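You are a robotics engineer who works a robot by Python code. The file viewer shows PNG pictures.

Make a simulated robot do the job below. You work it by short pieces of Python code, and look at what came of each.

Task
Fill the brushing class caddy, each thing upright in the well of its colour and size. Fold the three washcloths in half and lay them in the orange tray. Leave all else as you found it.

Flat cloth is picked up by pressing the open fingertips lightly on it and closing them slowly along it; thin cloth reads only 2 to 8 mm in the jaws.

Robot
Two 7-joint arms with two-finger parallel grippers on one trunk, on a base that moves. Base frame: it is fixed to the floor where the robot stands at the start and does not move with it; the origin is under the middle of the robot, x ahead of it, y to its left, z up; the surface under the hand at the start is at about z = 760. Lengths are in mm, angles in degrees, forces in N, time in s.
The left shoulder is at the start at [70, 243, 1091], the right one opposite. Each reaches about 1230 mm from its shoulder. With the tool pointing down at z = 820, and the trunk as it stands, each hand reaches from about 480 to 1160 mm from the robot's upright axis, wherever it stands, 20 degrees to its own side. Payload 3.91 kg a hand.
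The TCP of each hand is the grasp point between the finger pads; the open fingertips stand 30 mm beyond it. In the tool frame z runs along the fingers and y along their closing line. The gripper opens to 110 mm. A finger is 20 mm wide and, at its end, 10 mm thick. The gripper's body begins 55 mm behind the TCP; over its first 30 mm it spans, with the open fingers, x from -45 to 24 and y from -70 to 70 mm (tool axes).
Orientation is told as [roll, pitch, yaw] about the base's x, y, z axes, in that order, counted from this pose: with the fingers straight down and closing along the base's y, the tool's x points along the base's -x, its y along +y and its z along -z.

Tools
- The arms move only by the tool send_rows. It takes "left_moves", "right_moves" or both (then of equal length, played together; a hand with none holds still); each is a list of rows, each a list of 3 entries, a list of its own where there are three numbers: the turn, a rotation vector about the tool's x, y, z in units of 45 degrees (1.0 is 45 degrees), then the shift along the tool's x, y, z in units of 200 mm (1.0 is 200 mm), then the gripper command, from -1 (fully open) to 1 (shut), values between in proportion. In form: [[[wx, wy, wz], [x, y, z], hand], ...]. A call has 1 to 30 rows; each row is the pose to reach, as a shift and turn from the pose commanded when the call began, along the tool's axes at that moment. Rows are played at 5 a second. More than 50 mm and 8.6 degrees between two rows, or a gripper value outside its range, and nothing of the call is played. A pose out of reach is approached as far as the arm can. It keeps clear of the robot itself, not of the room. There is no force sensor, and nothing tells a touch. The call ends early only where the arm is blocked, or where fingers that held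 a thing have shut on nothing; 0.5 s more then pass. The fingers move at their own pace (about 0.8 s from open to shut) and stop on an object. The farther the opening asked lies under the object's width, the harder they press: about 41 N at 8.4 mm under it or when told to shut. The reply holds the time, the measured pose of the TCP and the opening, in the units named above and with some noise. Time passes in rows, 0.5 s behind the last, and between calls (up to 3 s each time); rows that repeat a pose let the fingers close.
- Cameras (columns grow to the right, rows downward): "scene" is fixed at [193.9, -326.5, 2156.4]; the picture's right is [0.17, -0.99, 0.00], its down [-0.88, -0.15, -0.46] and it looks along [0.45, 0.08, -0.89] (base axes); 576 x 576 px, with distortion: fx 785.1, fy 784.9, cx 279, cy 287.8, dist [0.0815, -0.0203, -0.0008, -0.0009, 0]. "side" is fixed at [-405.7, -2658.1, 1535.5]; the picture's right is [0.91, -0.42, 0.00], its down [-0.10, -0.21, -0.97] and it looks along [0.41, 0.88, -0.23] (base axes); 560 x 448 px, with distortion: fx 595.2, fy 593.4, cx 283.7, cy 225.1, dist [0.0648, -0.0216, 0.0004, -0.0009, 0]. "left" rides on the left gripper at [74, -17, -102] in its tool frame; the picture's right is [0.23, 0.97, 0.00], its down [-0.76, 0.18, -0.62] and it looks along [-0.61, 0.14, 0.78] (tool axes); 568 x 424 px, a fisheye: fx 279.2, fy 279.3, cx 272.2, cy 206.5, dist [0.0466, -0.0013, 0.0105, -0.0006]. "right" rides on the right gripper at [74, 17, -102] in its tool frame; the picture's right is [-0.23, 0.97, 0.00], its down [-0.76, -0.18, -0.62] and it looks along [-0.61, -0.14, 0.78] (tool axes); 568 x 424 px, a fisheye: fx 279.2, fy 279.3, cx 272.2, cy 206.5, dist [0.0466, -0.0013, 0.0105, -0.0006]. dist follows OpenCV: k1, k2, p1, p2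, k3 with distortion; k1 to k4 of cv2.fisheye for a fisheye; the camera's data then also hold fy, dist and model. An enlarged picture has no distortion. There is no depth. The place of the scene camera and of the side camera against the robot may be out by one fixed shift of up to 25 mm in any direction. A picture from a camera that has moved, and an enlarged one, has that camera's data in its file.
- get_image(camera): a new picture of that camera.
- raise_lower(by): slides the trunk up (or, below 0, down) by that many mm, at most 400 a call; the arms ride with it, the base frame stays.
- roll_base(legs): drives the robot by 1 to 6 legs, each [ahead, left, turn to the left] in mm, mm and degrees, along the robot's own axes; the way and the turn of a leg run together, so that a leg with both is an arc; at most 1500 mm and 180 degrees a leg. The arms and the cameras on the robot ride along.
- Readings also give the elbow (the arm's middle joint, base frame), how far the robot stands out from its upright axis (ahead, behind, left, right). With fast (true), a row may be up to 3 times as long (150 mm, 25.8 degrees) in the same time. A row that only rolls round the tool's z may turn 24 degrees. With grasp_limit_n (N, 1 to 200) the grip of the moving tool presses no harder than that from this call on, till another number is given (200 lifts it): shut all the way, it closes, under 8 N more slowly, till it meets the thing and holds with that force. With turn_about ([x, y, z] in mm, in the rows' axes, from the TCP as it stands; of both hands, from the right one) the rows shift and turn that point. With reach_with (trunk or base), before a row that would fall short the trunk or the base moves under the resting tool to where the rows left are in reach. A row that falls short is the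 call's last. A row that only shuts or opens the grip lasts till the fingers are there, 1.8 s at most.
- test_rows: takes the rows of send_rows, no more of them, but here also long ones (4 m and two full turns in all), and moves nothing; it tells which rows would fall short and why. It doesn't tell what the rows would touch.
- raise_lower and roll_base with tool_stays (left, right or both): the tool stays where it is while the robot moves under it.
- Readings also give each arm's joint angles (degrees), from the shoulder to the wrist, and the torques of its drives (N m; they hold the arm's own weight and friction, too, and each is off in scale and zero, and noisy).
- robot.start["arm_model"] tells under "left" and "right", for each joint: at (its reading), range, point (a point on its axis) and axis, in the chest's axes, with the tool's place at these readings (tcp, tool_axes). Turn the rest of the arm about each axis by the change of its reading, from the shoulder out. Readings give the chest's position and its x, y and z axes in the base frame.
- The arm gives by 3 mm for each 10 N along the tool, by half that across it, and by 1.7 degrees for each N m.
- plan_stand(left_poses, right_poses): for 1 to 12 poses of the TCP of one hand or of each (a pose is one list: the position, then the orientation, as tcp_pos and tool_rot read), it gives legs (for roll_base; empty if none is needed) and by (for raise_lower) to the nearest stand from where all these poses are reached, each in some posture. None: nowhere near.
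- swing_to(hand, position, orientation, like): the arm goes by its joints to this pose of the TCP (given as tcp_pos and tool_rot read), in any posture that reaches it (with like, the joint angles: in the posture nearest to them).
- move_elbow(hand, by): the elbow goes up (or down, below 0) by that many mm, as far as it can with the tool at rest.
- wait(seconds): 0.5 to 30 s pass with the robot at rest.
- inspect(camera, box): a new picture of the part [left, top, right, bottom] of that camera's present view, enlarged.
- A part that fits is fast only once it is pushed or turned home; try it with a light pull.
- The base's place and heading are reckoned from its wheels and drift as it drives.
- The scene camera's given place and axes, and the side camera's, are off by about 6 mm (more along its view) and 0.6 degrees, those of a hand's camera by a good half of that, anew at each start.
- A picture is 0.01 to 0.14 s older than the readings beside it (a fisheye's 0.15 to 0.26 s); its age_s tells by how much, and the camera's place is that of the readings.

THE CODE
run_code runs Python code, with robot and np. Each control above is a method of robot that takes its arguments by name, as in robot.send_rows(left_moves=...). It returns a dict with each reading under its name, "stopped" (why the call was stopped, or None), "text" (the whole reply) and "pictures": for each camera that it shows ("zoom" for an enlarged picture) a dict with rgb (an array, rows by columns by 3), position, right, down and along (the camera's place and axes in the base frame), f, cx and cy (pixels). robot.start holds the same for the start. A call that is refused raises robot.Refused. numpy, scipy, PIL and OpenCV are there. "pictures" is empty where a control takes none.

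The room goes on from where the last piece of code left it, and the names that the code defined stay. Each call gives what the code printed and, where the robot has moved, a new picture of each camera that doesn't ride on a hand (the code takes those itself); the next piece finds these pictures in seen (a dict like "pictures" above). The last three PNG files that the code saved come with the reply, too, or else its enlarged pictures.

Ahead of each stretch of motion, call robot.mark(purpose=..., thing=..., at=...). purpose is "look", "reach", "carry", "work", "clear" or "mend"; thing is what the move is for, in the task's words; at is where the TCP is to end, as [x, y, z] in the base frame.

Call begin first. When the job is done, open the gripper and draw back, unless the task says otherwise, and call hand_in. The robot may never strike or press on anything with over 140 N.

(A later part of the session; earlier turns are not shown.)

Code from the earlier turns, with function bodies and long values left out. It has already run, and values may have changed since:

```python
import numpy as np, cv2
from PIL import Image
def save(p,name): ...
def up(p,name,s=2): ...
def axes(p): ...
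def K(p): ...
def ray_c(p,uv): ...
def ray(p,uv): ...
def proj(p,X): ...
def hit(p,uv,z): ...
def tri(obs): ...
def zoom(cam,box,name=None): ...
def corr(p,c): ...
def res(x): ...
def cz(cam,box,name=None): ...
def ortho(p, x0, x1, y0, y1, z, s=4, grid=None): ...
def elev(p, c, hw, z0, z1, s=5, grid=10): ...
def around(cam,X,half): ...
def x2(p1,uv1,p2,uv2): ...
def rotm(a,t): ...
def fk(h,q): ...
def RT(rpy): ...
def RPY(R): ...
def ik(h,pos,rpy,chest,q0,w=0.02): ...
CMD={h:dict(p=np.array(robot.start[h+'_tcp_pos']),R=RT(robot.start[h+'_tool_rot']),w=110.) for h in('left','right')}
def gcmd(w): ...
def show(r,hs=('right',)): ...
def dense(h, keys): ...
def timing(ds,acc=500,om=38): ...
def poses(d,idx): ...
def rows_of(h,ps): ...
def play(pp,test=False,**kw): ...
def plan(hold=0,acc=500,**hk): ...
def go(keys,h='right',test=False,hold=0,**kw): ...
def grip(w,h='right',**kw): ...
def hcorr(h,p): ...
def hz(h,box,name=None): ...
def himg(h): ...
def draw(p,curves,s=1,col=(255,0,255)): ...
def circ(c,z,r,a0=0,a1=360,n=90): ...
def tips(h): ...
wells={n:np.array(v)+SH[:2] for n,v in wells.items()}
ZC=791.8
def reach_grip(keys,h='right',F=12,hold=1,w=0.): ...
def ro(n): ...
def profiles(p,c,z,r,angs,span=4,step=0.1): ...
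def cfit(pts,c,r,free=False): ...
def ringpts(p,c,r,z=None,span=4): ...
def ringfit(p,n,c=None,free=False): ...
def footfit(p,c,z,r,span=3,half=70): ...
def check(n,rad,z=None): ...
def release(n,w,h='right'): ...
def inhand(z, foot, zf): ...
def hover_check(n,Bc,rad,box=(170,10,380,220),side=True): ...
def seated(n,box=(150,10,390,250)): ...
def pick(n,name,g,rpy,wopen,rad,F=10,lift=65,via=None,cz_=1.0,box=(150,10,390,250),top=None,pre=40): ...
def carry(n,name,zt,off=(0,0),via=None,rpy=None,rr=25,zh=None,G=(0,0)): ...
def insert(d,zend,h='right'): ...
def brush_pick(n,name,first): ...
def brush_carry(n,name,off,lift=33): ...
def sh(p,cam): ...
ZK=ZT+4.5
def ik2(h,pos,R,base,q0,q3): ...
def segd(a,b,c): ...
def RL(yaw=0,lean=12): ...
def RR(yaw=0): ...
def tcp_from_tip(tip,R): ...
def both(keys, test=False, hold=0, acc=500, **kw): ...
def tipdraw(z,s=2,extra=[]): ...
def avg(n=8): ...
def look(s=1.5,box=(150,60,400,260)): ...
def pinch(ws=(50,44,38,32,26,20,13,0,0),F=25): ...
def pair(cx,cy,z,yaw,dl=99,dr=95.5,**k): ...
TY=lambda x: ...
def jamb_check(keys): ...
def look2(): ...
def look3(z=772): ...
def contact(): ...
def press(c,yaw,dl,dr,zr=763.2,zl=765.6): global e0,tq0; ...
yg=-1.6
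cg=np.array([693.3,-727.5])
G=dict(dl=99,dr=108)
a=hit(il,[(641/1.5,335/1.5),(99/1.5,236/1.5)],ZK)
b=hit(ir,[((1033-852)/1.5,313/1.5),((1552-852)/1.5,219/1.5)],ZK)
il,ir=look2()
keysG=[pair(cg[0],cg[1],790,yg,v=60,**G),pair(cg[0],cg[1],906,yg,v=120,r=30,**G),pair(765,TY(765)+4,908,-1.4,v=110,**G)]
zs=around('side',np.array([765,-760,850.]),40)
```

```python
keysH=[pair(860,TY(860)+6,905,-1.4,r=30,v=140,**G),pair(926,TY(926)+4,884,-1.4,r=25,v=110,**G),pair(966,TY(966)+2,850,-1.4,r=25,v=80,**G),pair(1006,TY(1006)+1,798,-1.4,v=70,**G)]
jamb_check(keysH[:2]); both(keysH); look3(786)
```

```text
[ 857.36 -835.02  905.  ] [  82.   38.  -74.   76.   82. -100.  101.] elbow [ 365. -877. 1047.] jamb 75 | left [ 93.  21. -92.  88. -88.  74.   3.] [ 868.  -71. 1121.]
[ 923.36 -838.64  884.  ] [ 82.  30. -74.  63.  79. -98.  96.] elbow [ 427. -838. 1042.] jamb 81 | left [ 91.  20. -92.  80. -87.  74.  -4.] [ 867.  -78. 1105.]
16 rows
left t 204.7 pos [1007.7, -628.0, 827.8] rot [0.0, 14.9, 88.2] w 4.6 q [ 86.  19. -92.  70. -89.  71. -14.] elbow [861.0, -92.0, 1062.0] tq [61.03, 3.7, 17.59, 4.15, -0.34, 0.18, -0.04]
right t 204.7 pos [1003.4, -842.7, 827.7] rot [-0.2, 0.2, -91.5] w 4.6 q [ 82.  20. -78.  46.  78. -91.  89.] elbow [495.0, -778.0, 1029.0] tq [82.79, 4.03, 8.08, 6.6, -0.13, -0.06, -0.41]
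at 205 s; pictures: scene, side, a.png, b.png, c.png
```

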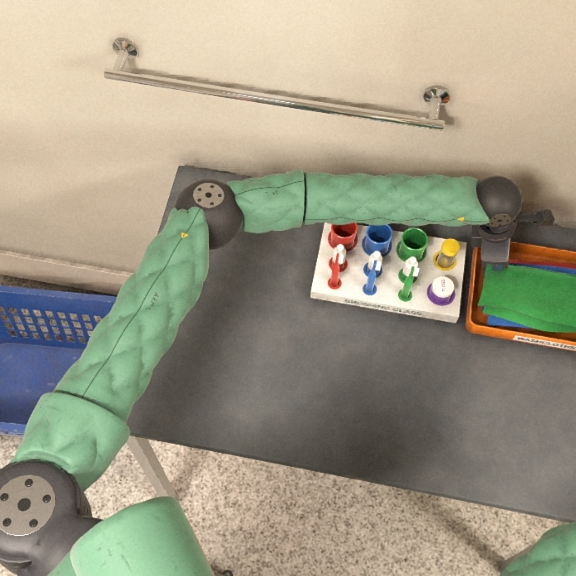

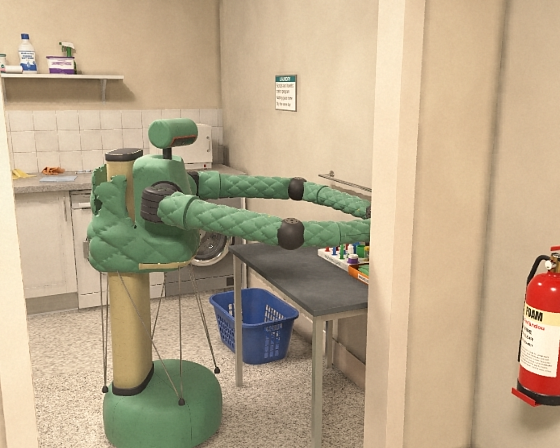

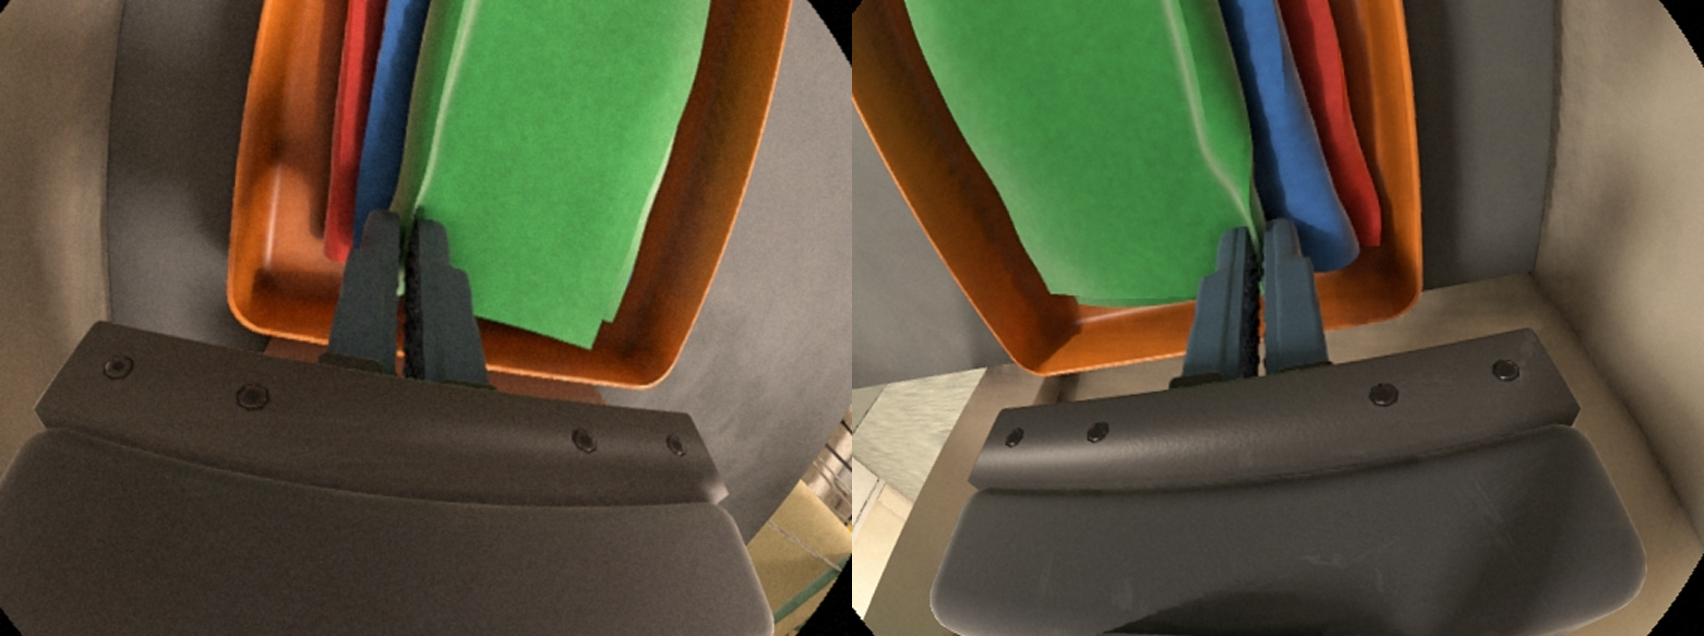

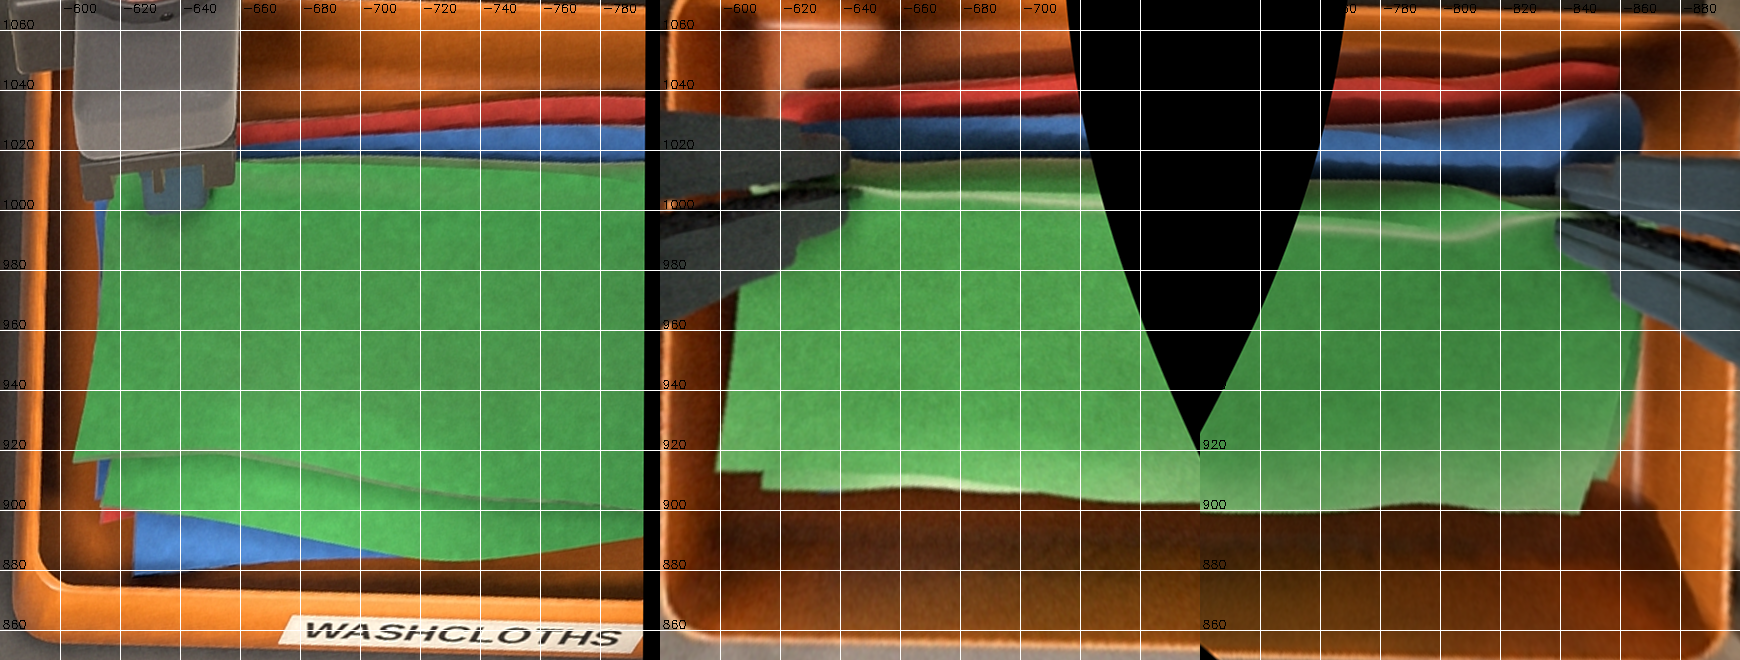

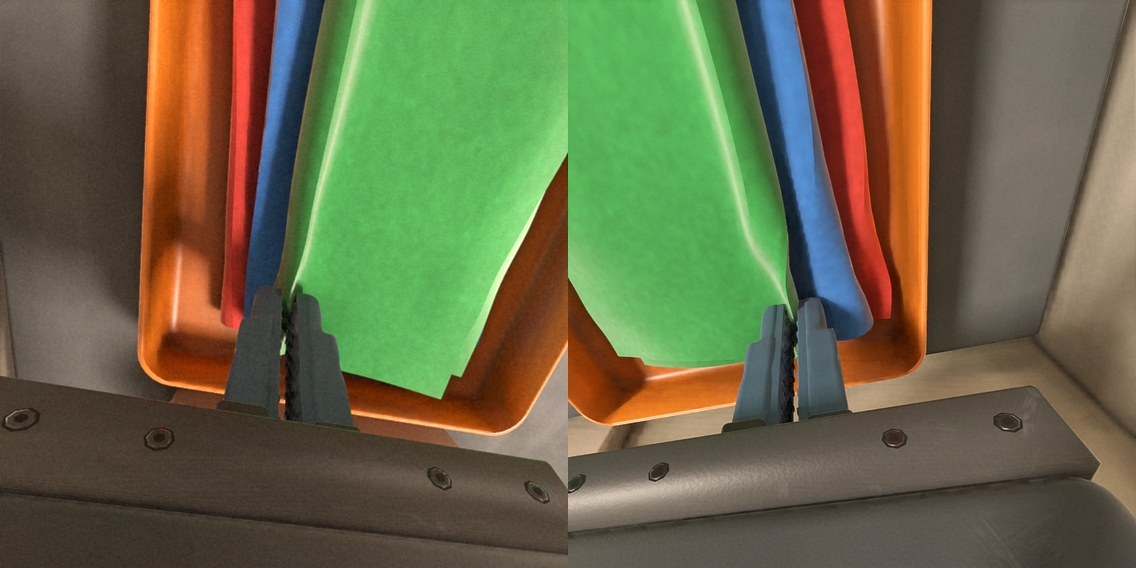

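```python
robot.mark(purpose='clear',thing='green washcloth',at=[730,-830,950])
play({h:[(CMD[h]['p'],CMD[h]['R'],26.)] for h in('left','right')})
keysI=[pair(1006,TY(1006)+1,825,-1.4,v=70,w=26,**G),pair(1002,TY(1002)+3,885,-1.4,r=40,w=36,v=130,**G),pair(860,TY(860)+10,915,-1.4,r=40,w=70,**G),pair(735,TY(735)+10,925,-1.4,w=100,**G)]
both(keysI)
il,ir=look2()
zt=cz('scene',[450,215,576,355],'b.png')
zl=hz('left',[0,0,200,200]); zr=hz('right',[368,0,568,200]); Image.fromarray(np.hstack([zl['rgb'],zr['rgb']])).save('c.png')
```

```text
1 rows
left t 205.4 pos [1007.9, -628.1, 827.2] rot [0.0, 14.9, 88.3] w 26.2 q [ 86.  19. -92.  70. -89.  71. -14.] elbow [861.0, -93.0, 1062.0] tq [62.24, 4.32, 17.59, 4.02, -0.19, 0.16, 0.12]
right t 205.4 pos [1003.3, -842.0, 826.9] rot [-0.2, 0.2, -91.5] w 25.5 q [ 82.  20. -78.  46.  78. -91.  89.] elbow [495.0, -778.0, 1028.0] tq [83.12, 4.15, 8.08, 7.26, 0.14, -0.21, -0.36]
12 rows
left t 208.3 pos [736.8, -612.5, 954.9] rot [0.2, 15.0, 88.6] w 100.3 q [ 96.  21. -91. 103. -90.  75.  19.] elbow [863.0, -73.0, 1146.0] tq [54.08, 2.63, 20.29, 1.34, -0.25, 0.26, 0.18]
right t 208.3 pos [732.6, -827.5, 954.6] rot [-0.3, -0.1, -91.5] w 100.7 q [  82.   51.  -73.   97.   86. -102.  109.] elbow [245.0, -929.0, 1056.0] tq [61.58, 6.09, 12.81, 4.21, 0.29, -0.33, -0.3]
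at 208 s; pictures: scene, side, a.png, b.png, c.png
```

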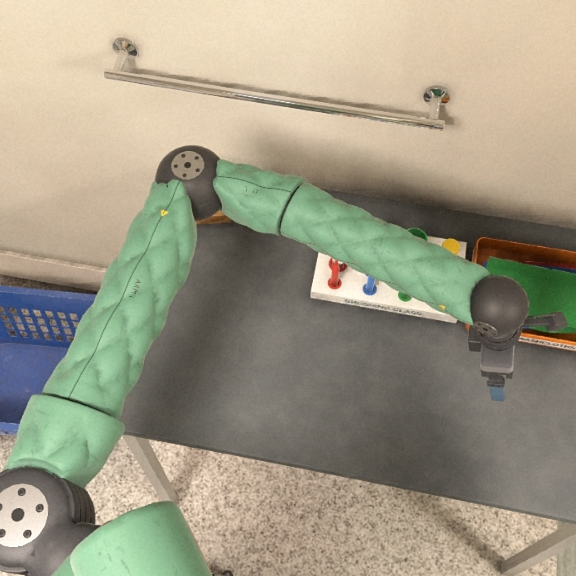

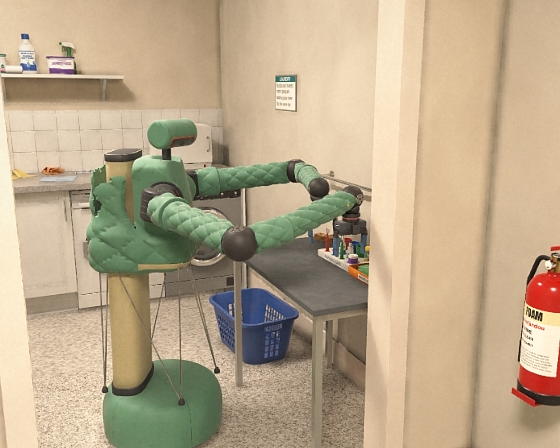

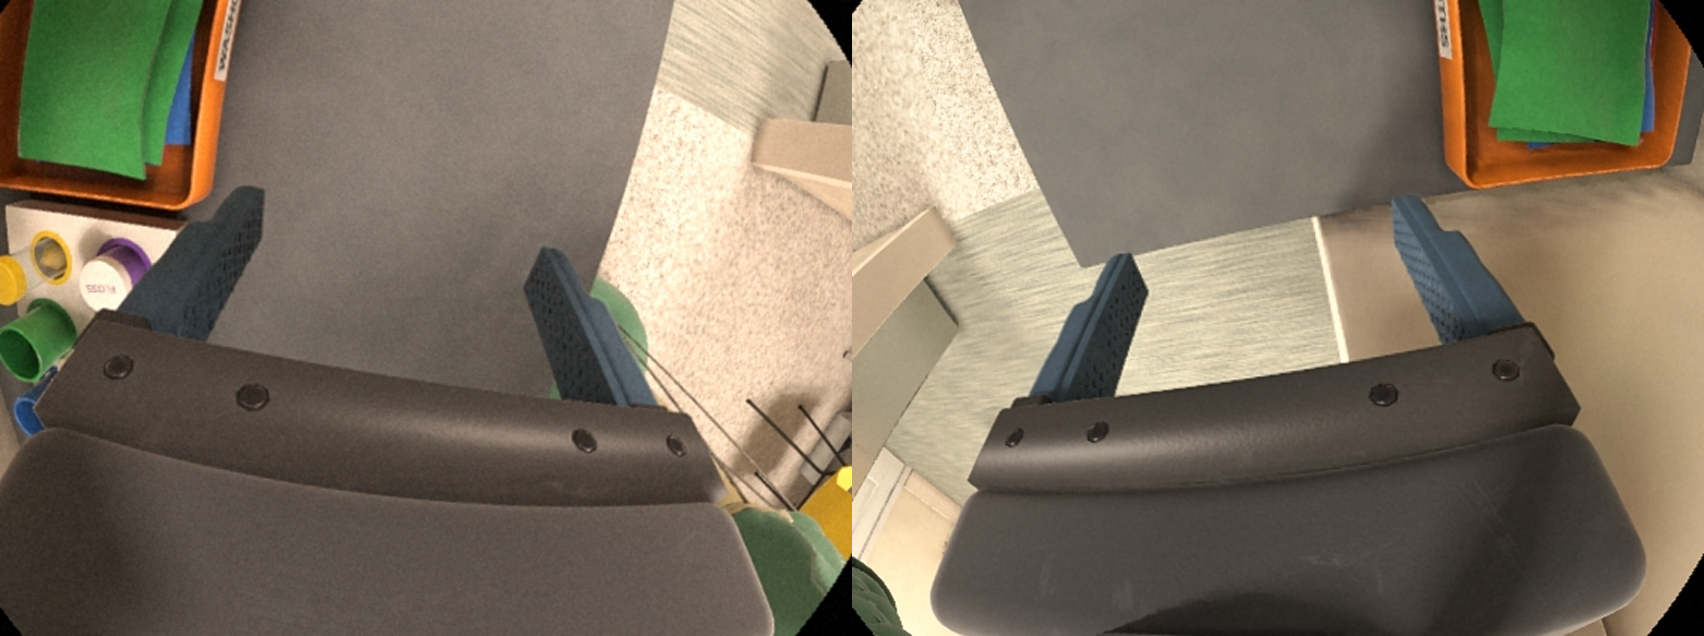

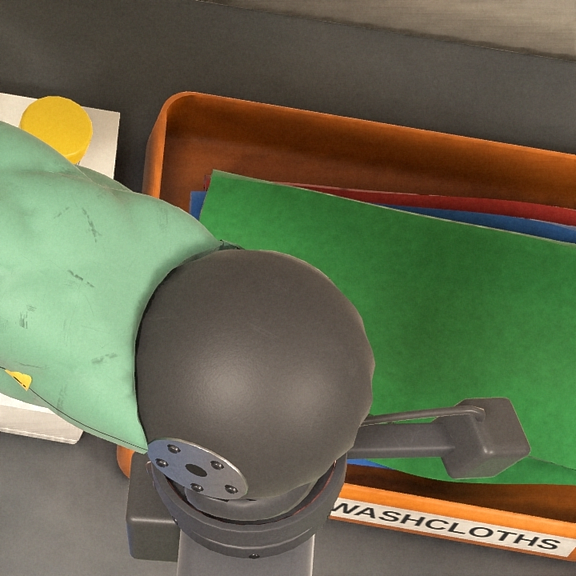

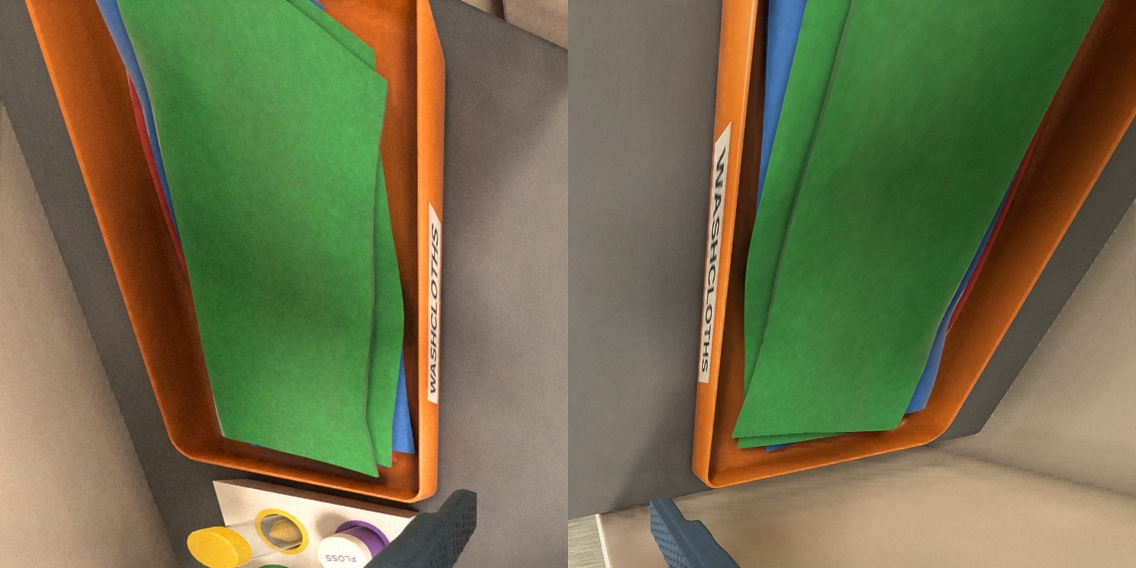

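```python
zs=around('side',np.array([970,-400,830.]),34); Image.fromarray(draw(zs,[circ(wells[n],ZC,ro(n)) for n in wells],2)).save('a.png')
zl=hz('left',[0,130,150,300]); save(zl,'b.png')
zt=cz('scene',[170,170,330,330],'c.png')
```

```text
at 208 s; pictures: a.png, b.png, c.png
```

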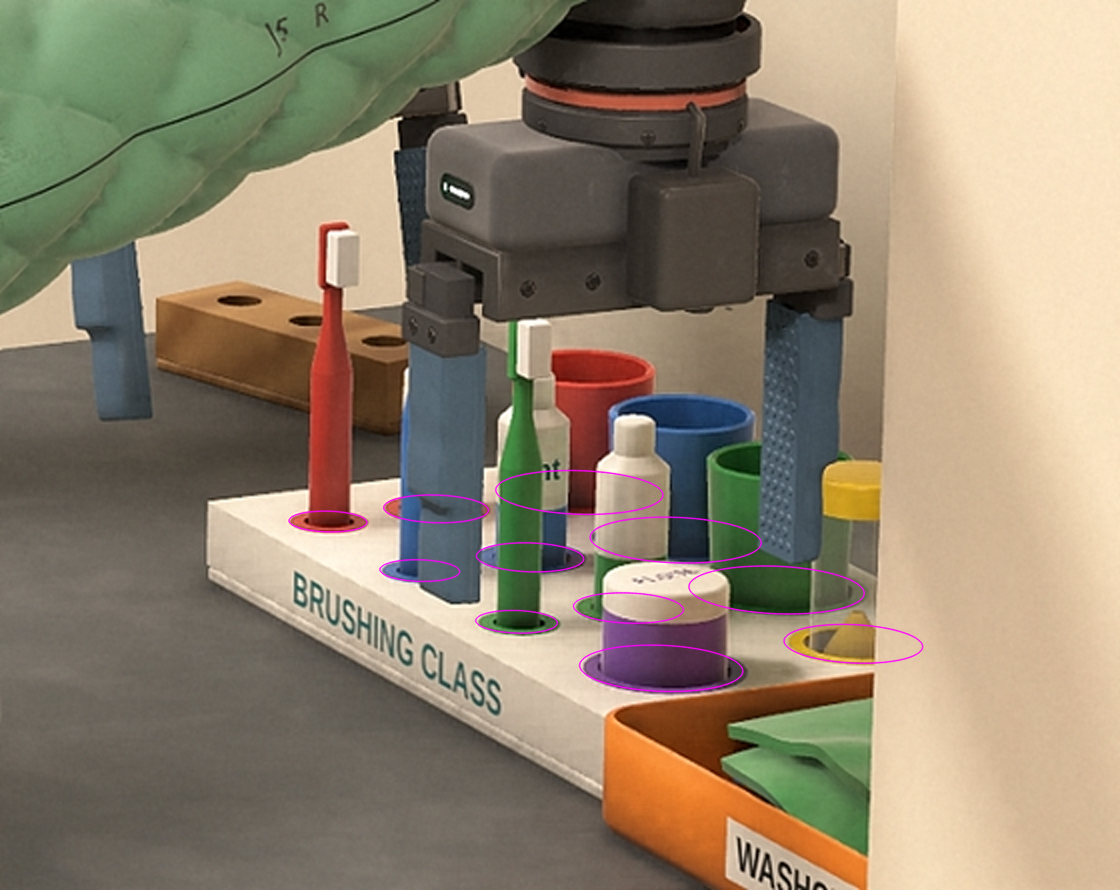

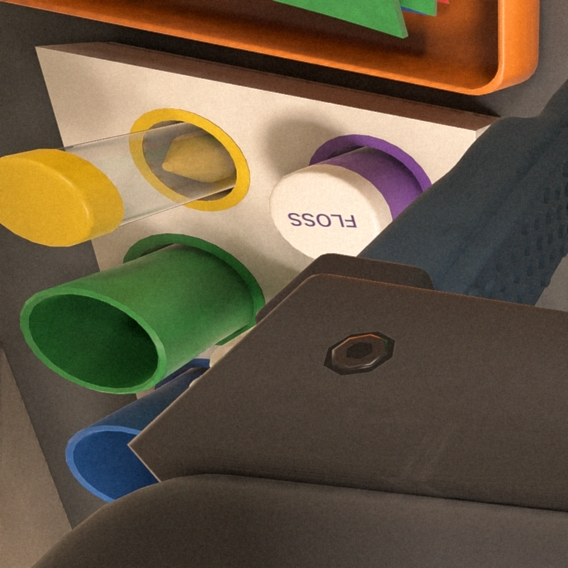

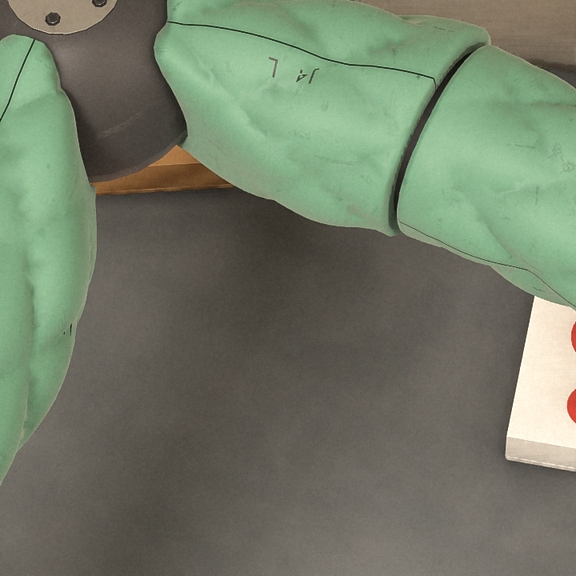

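Request:
hand_in()

```text
Handed in.
```

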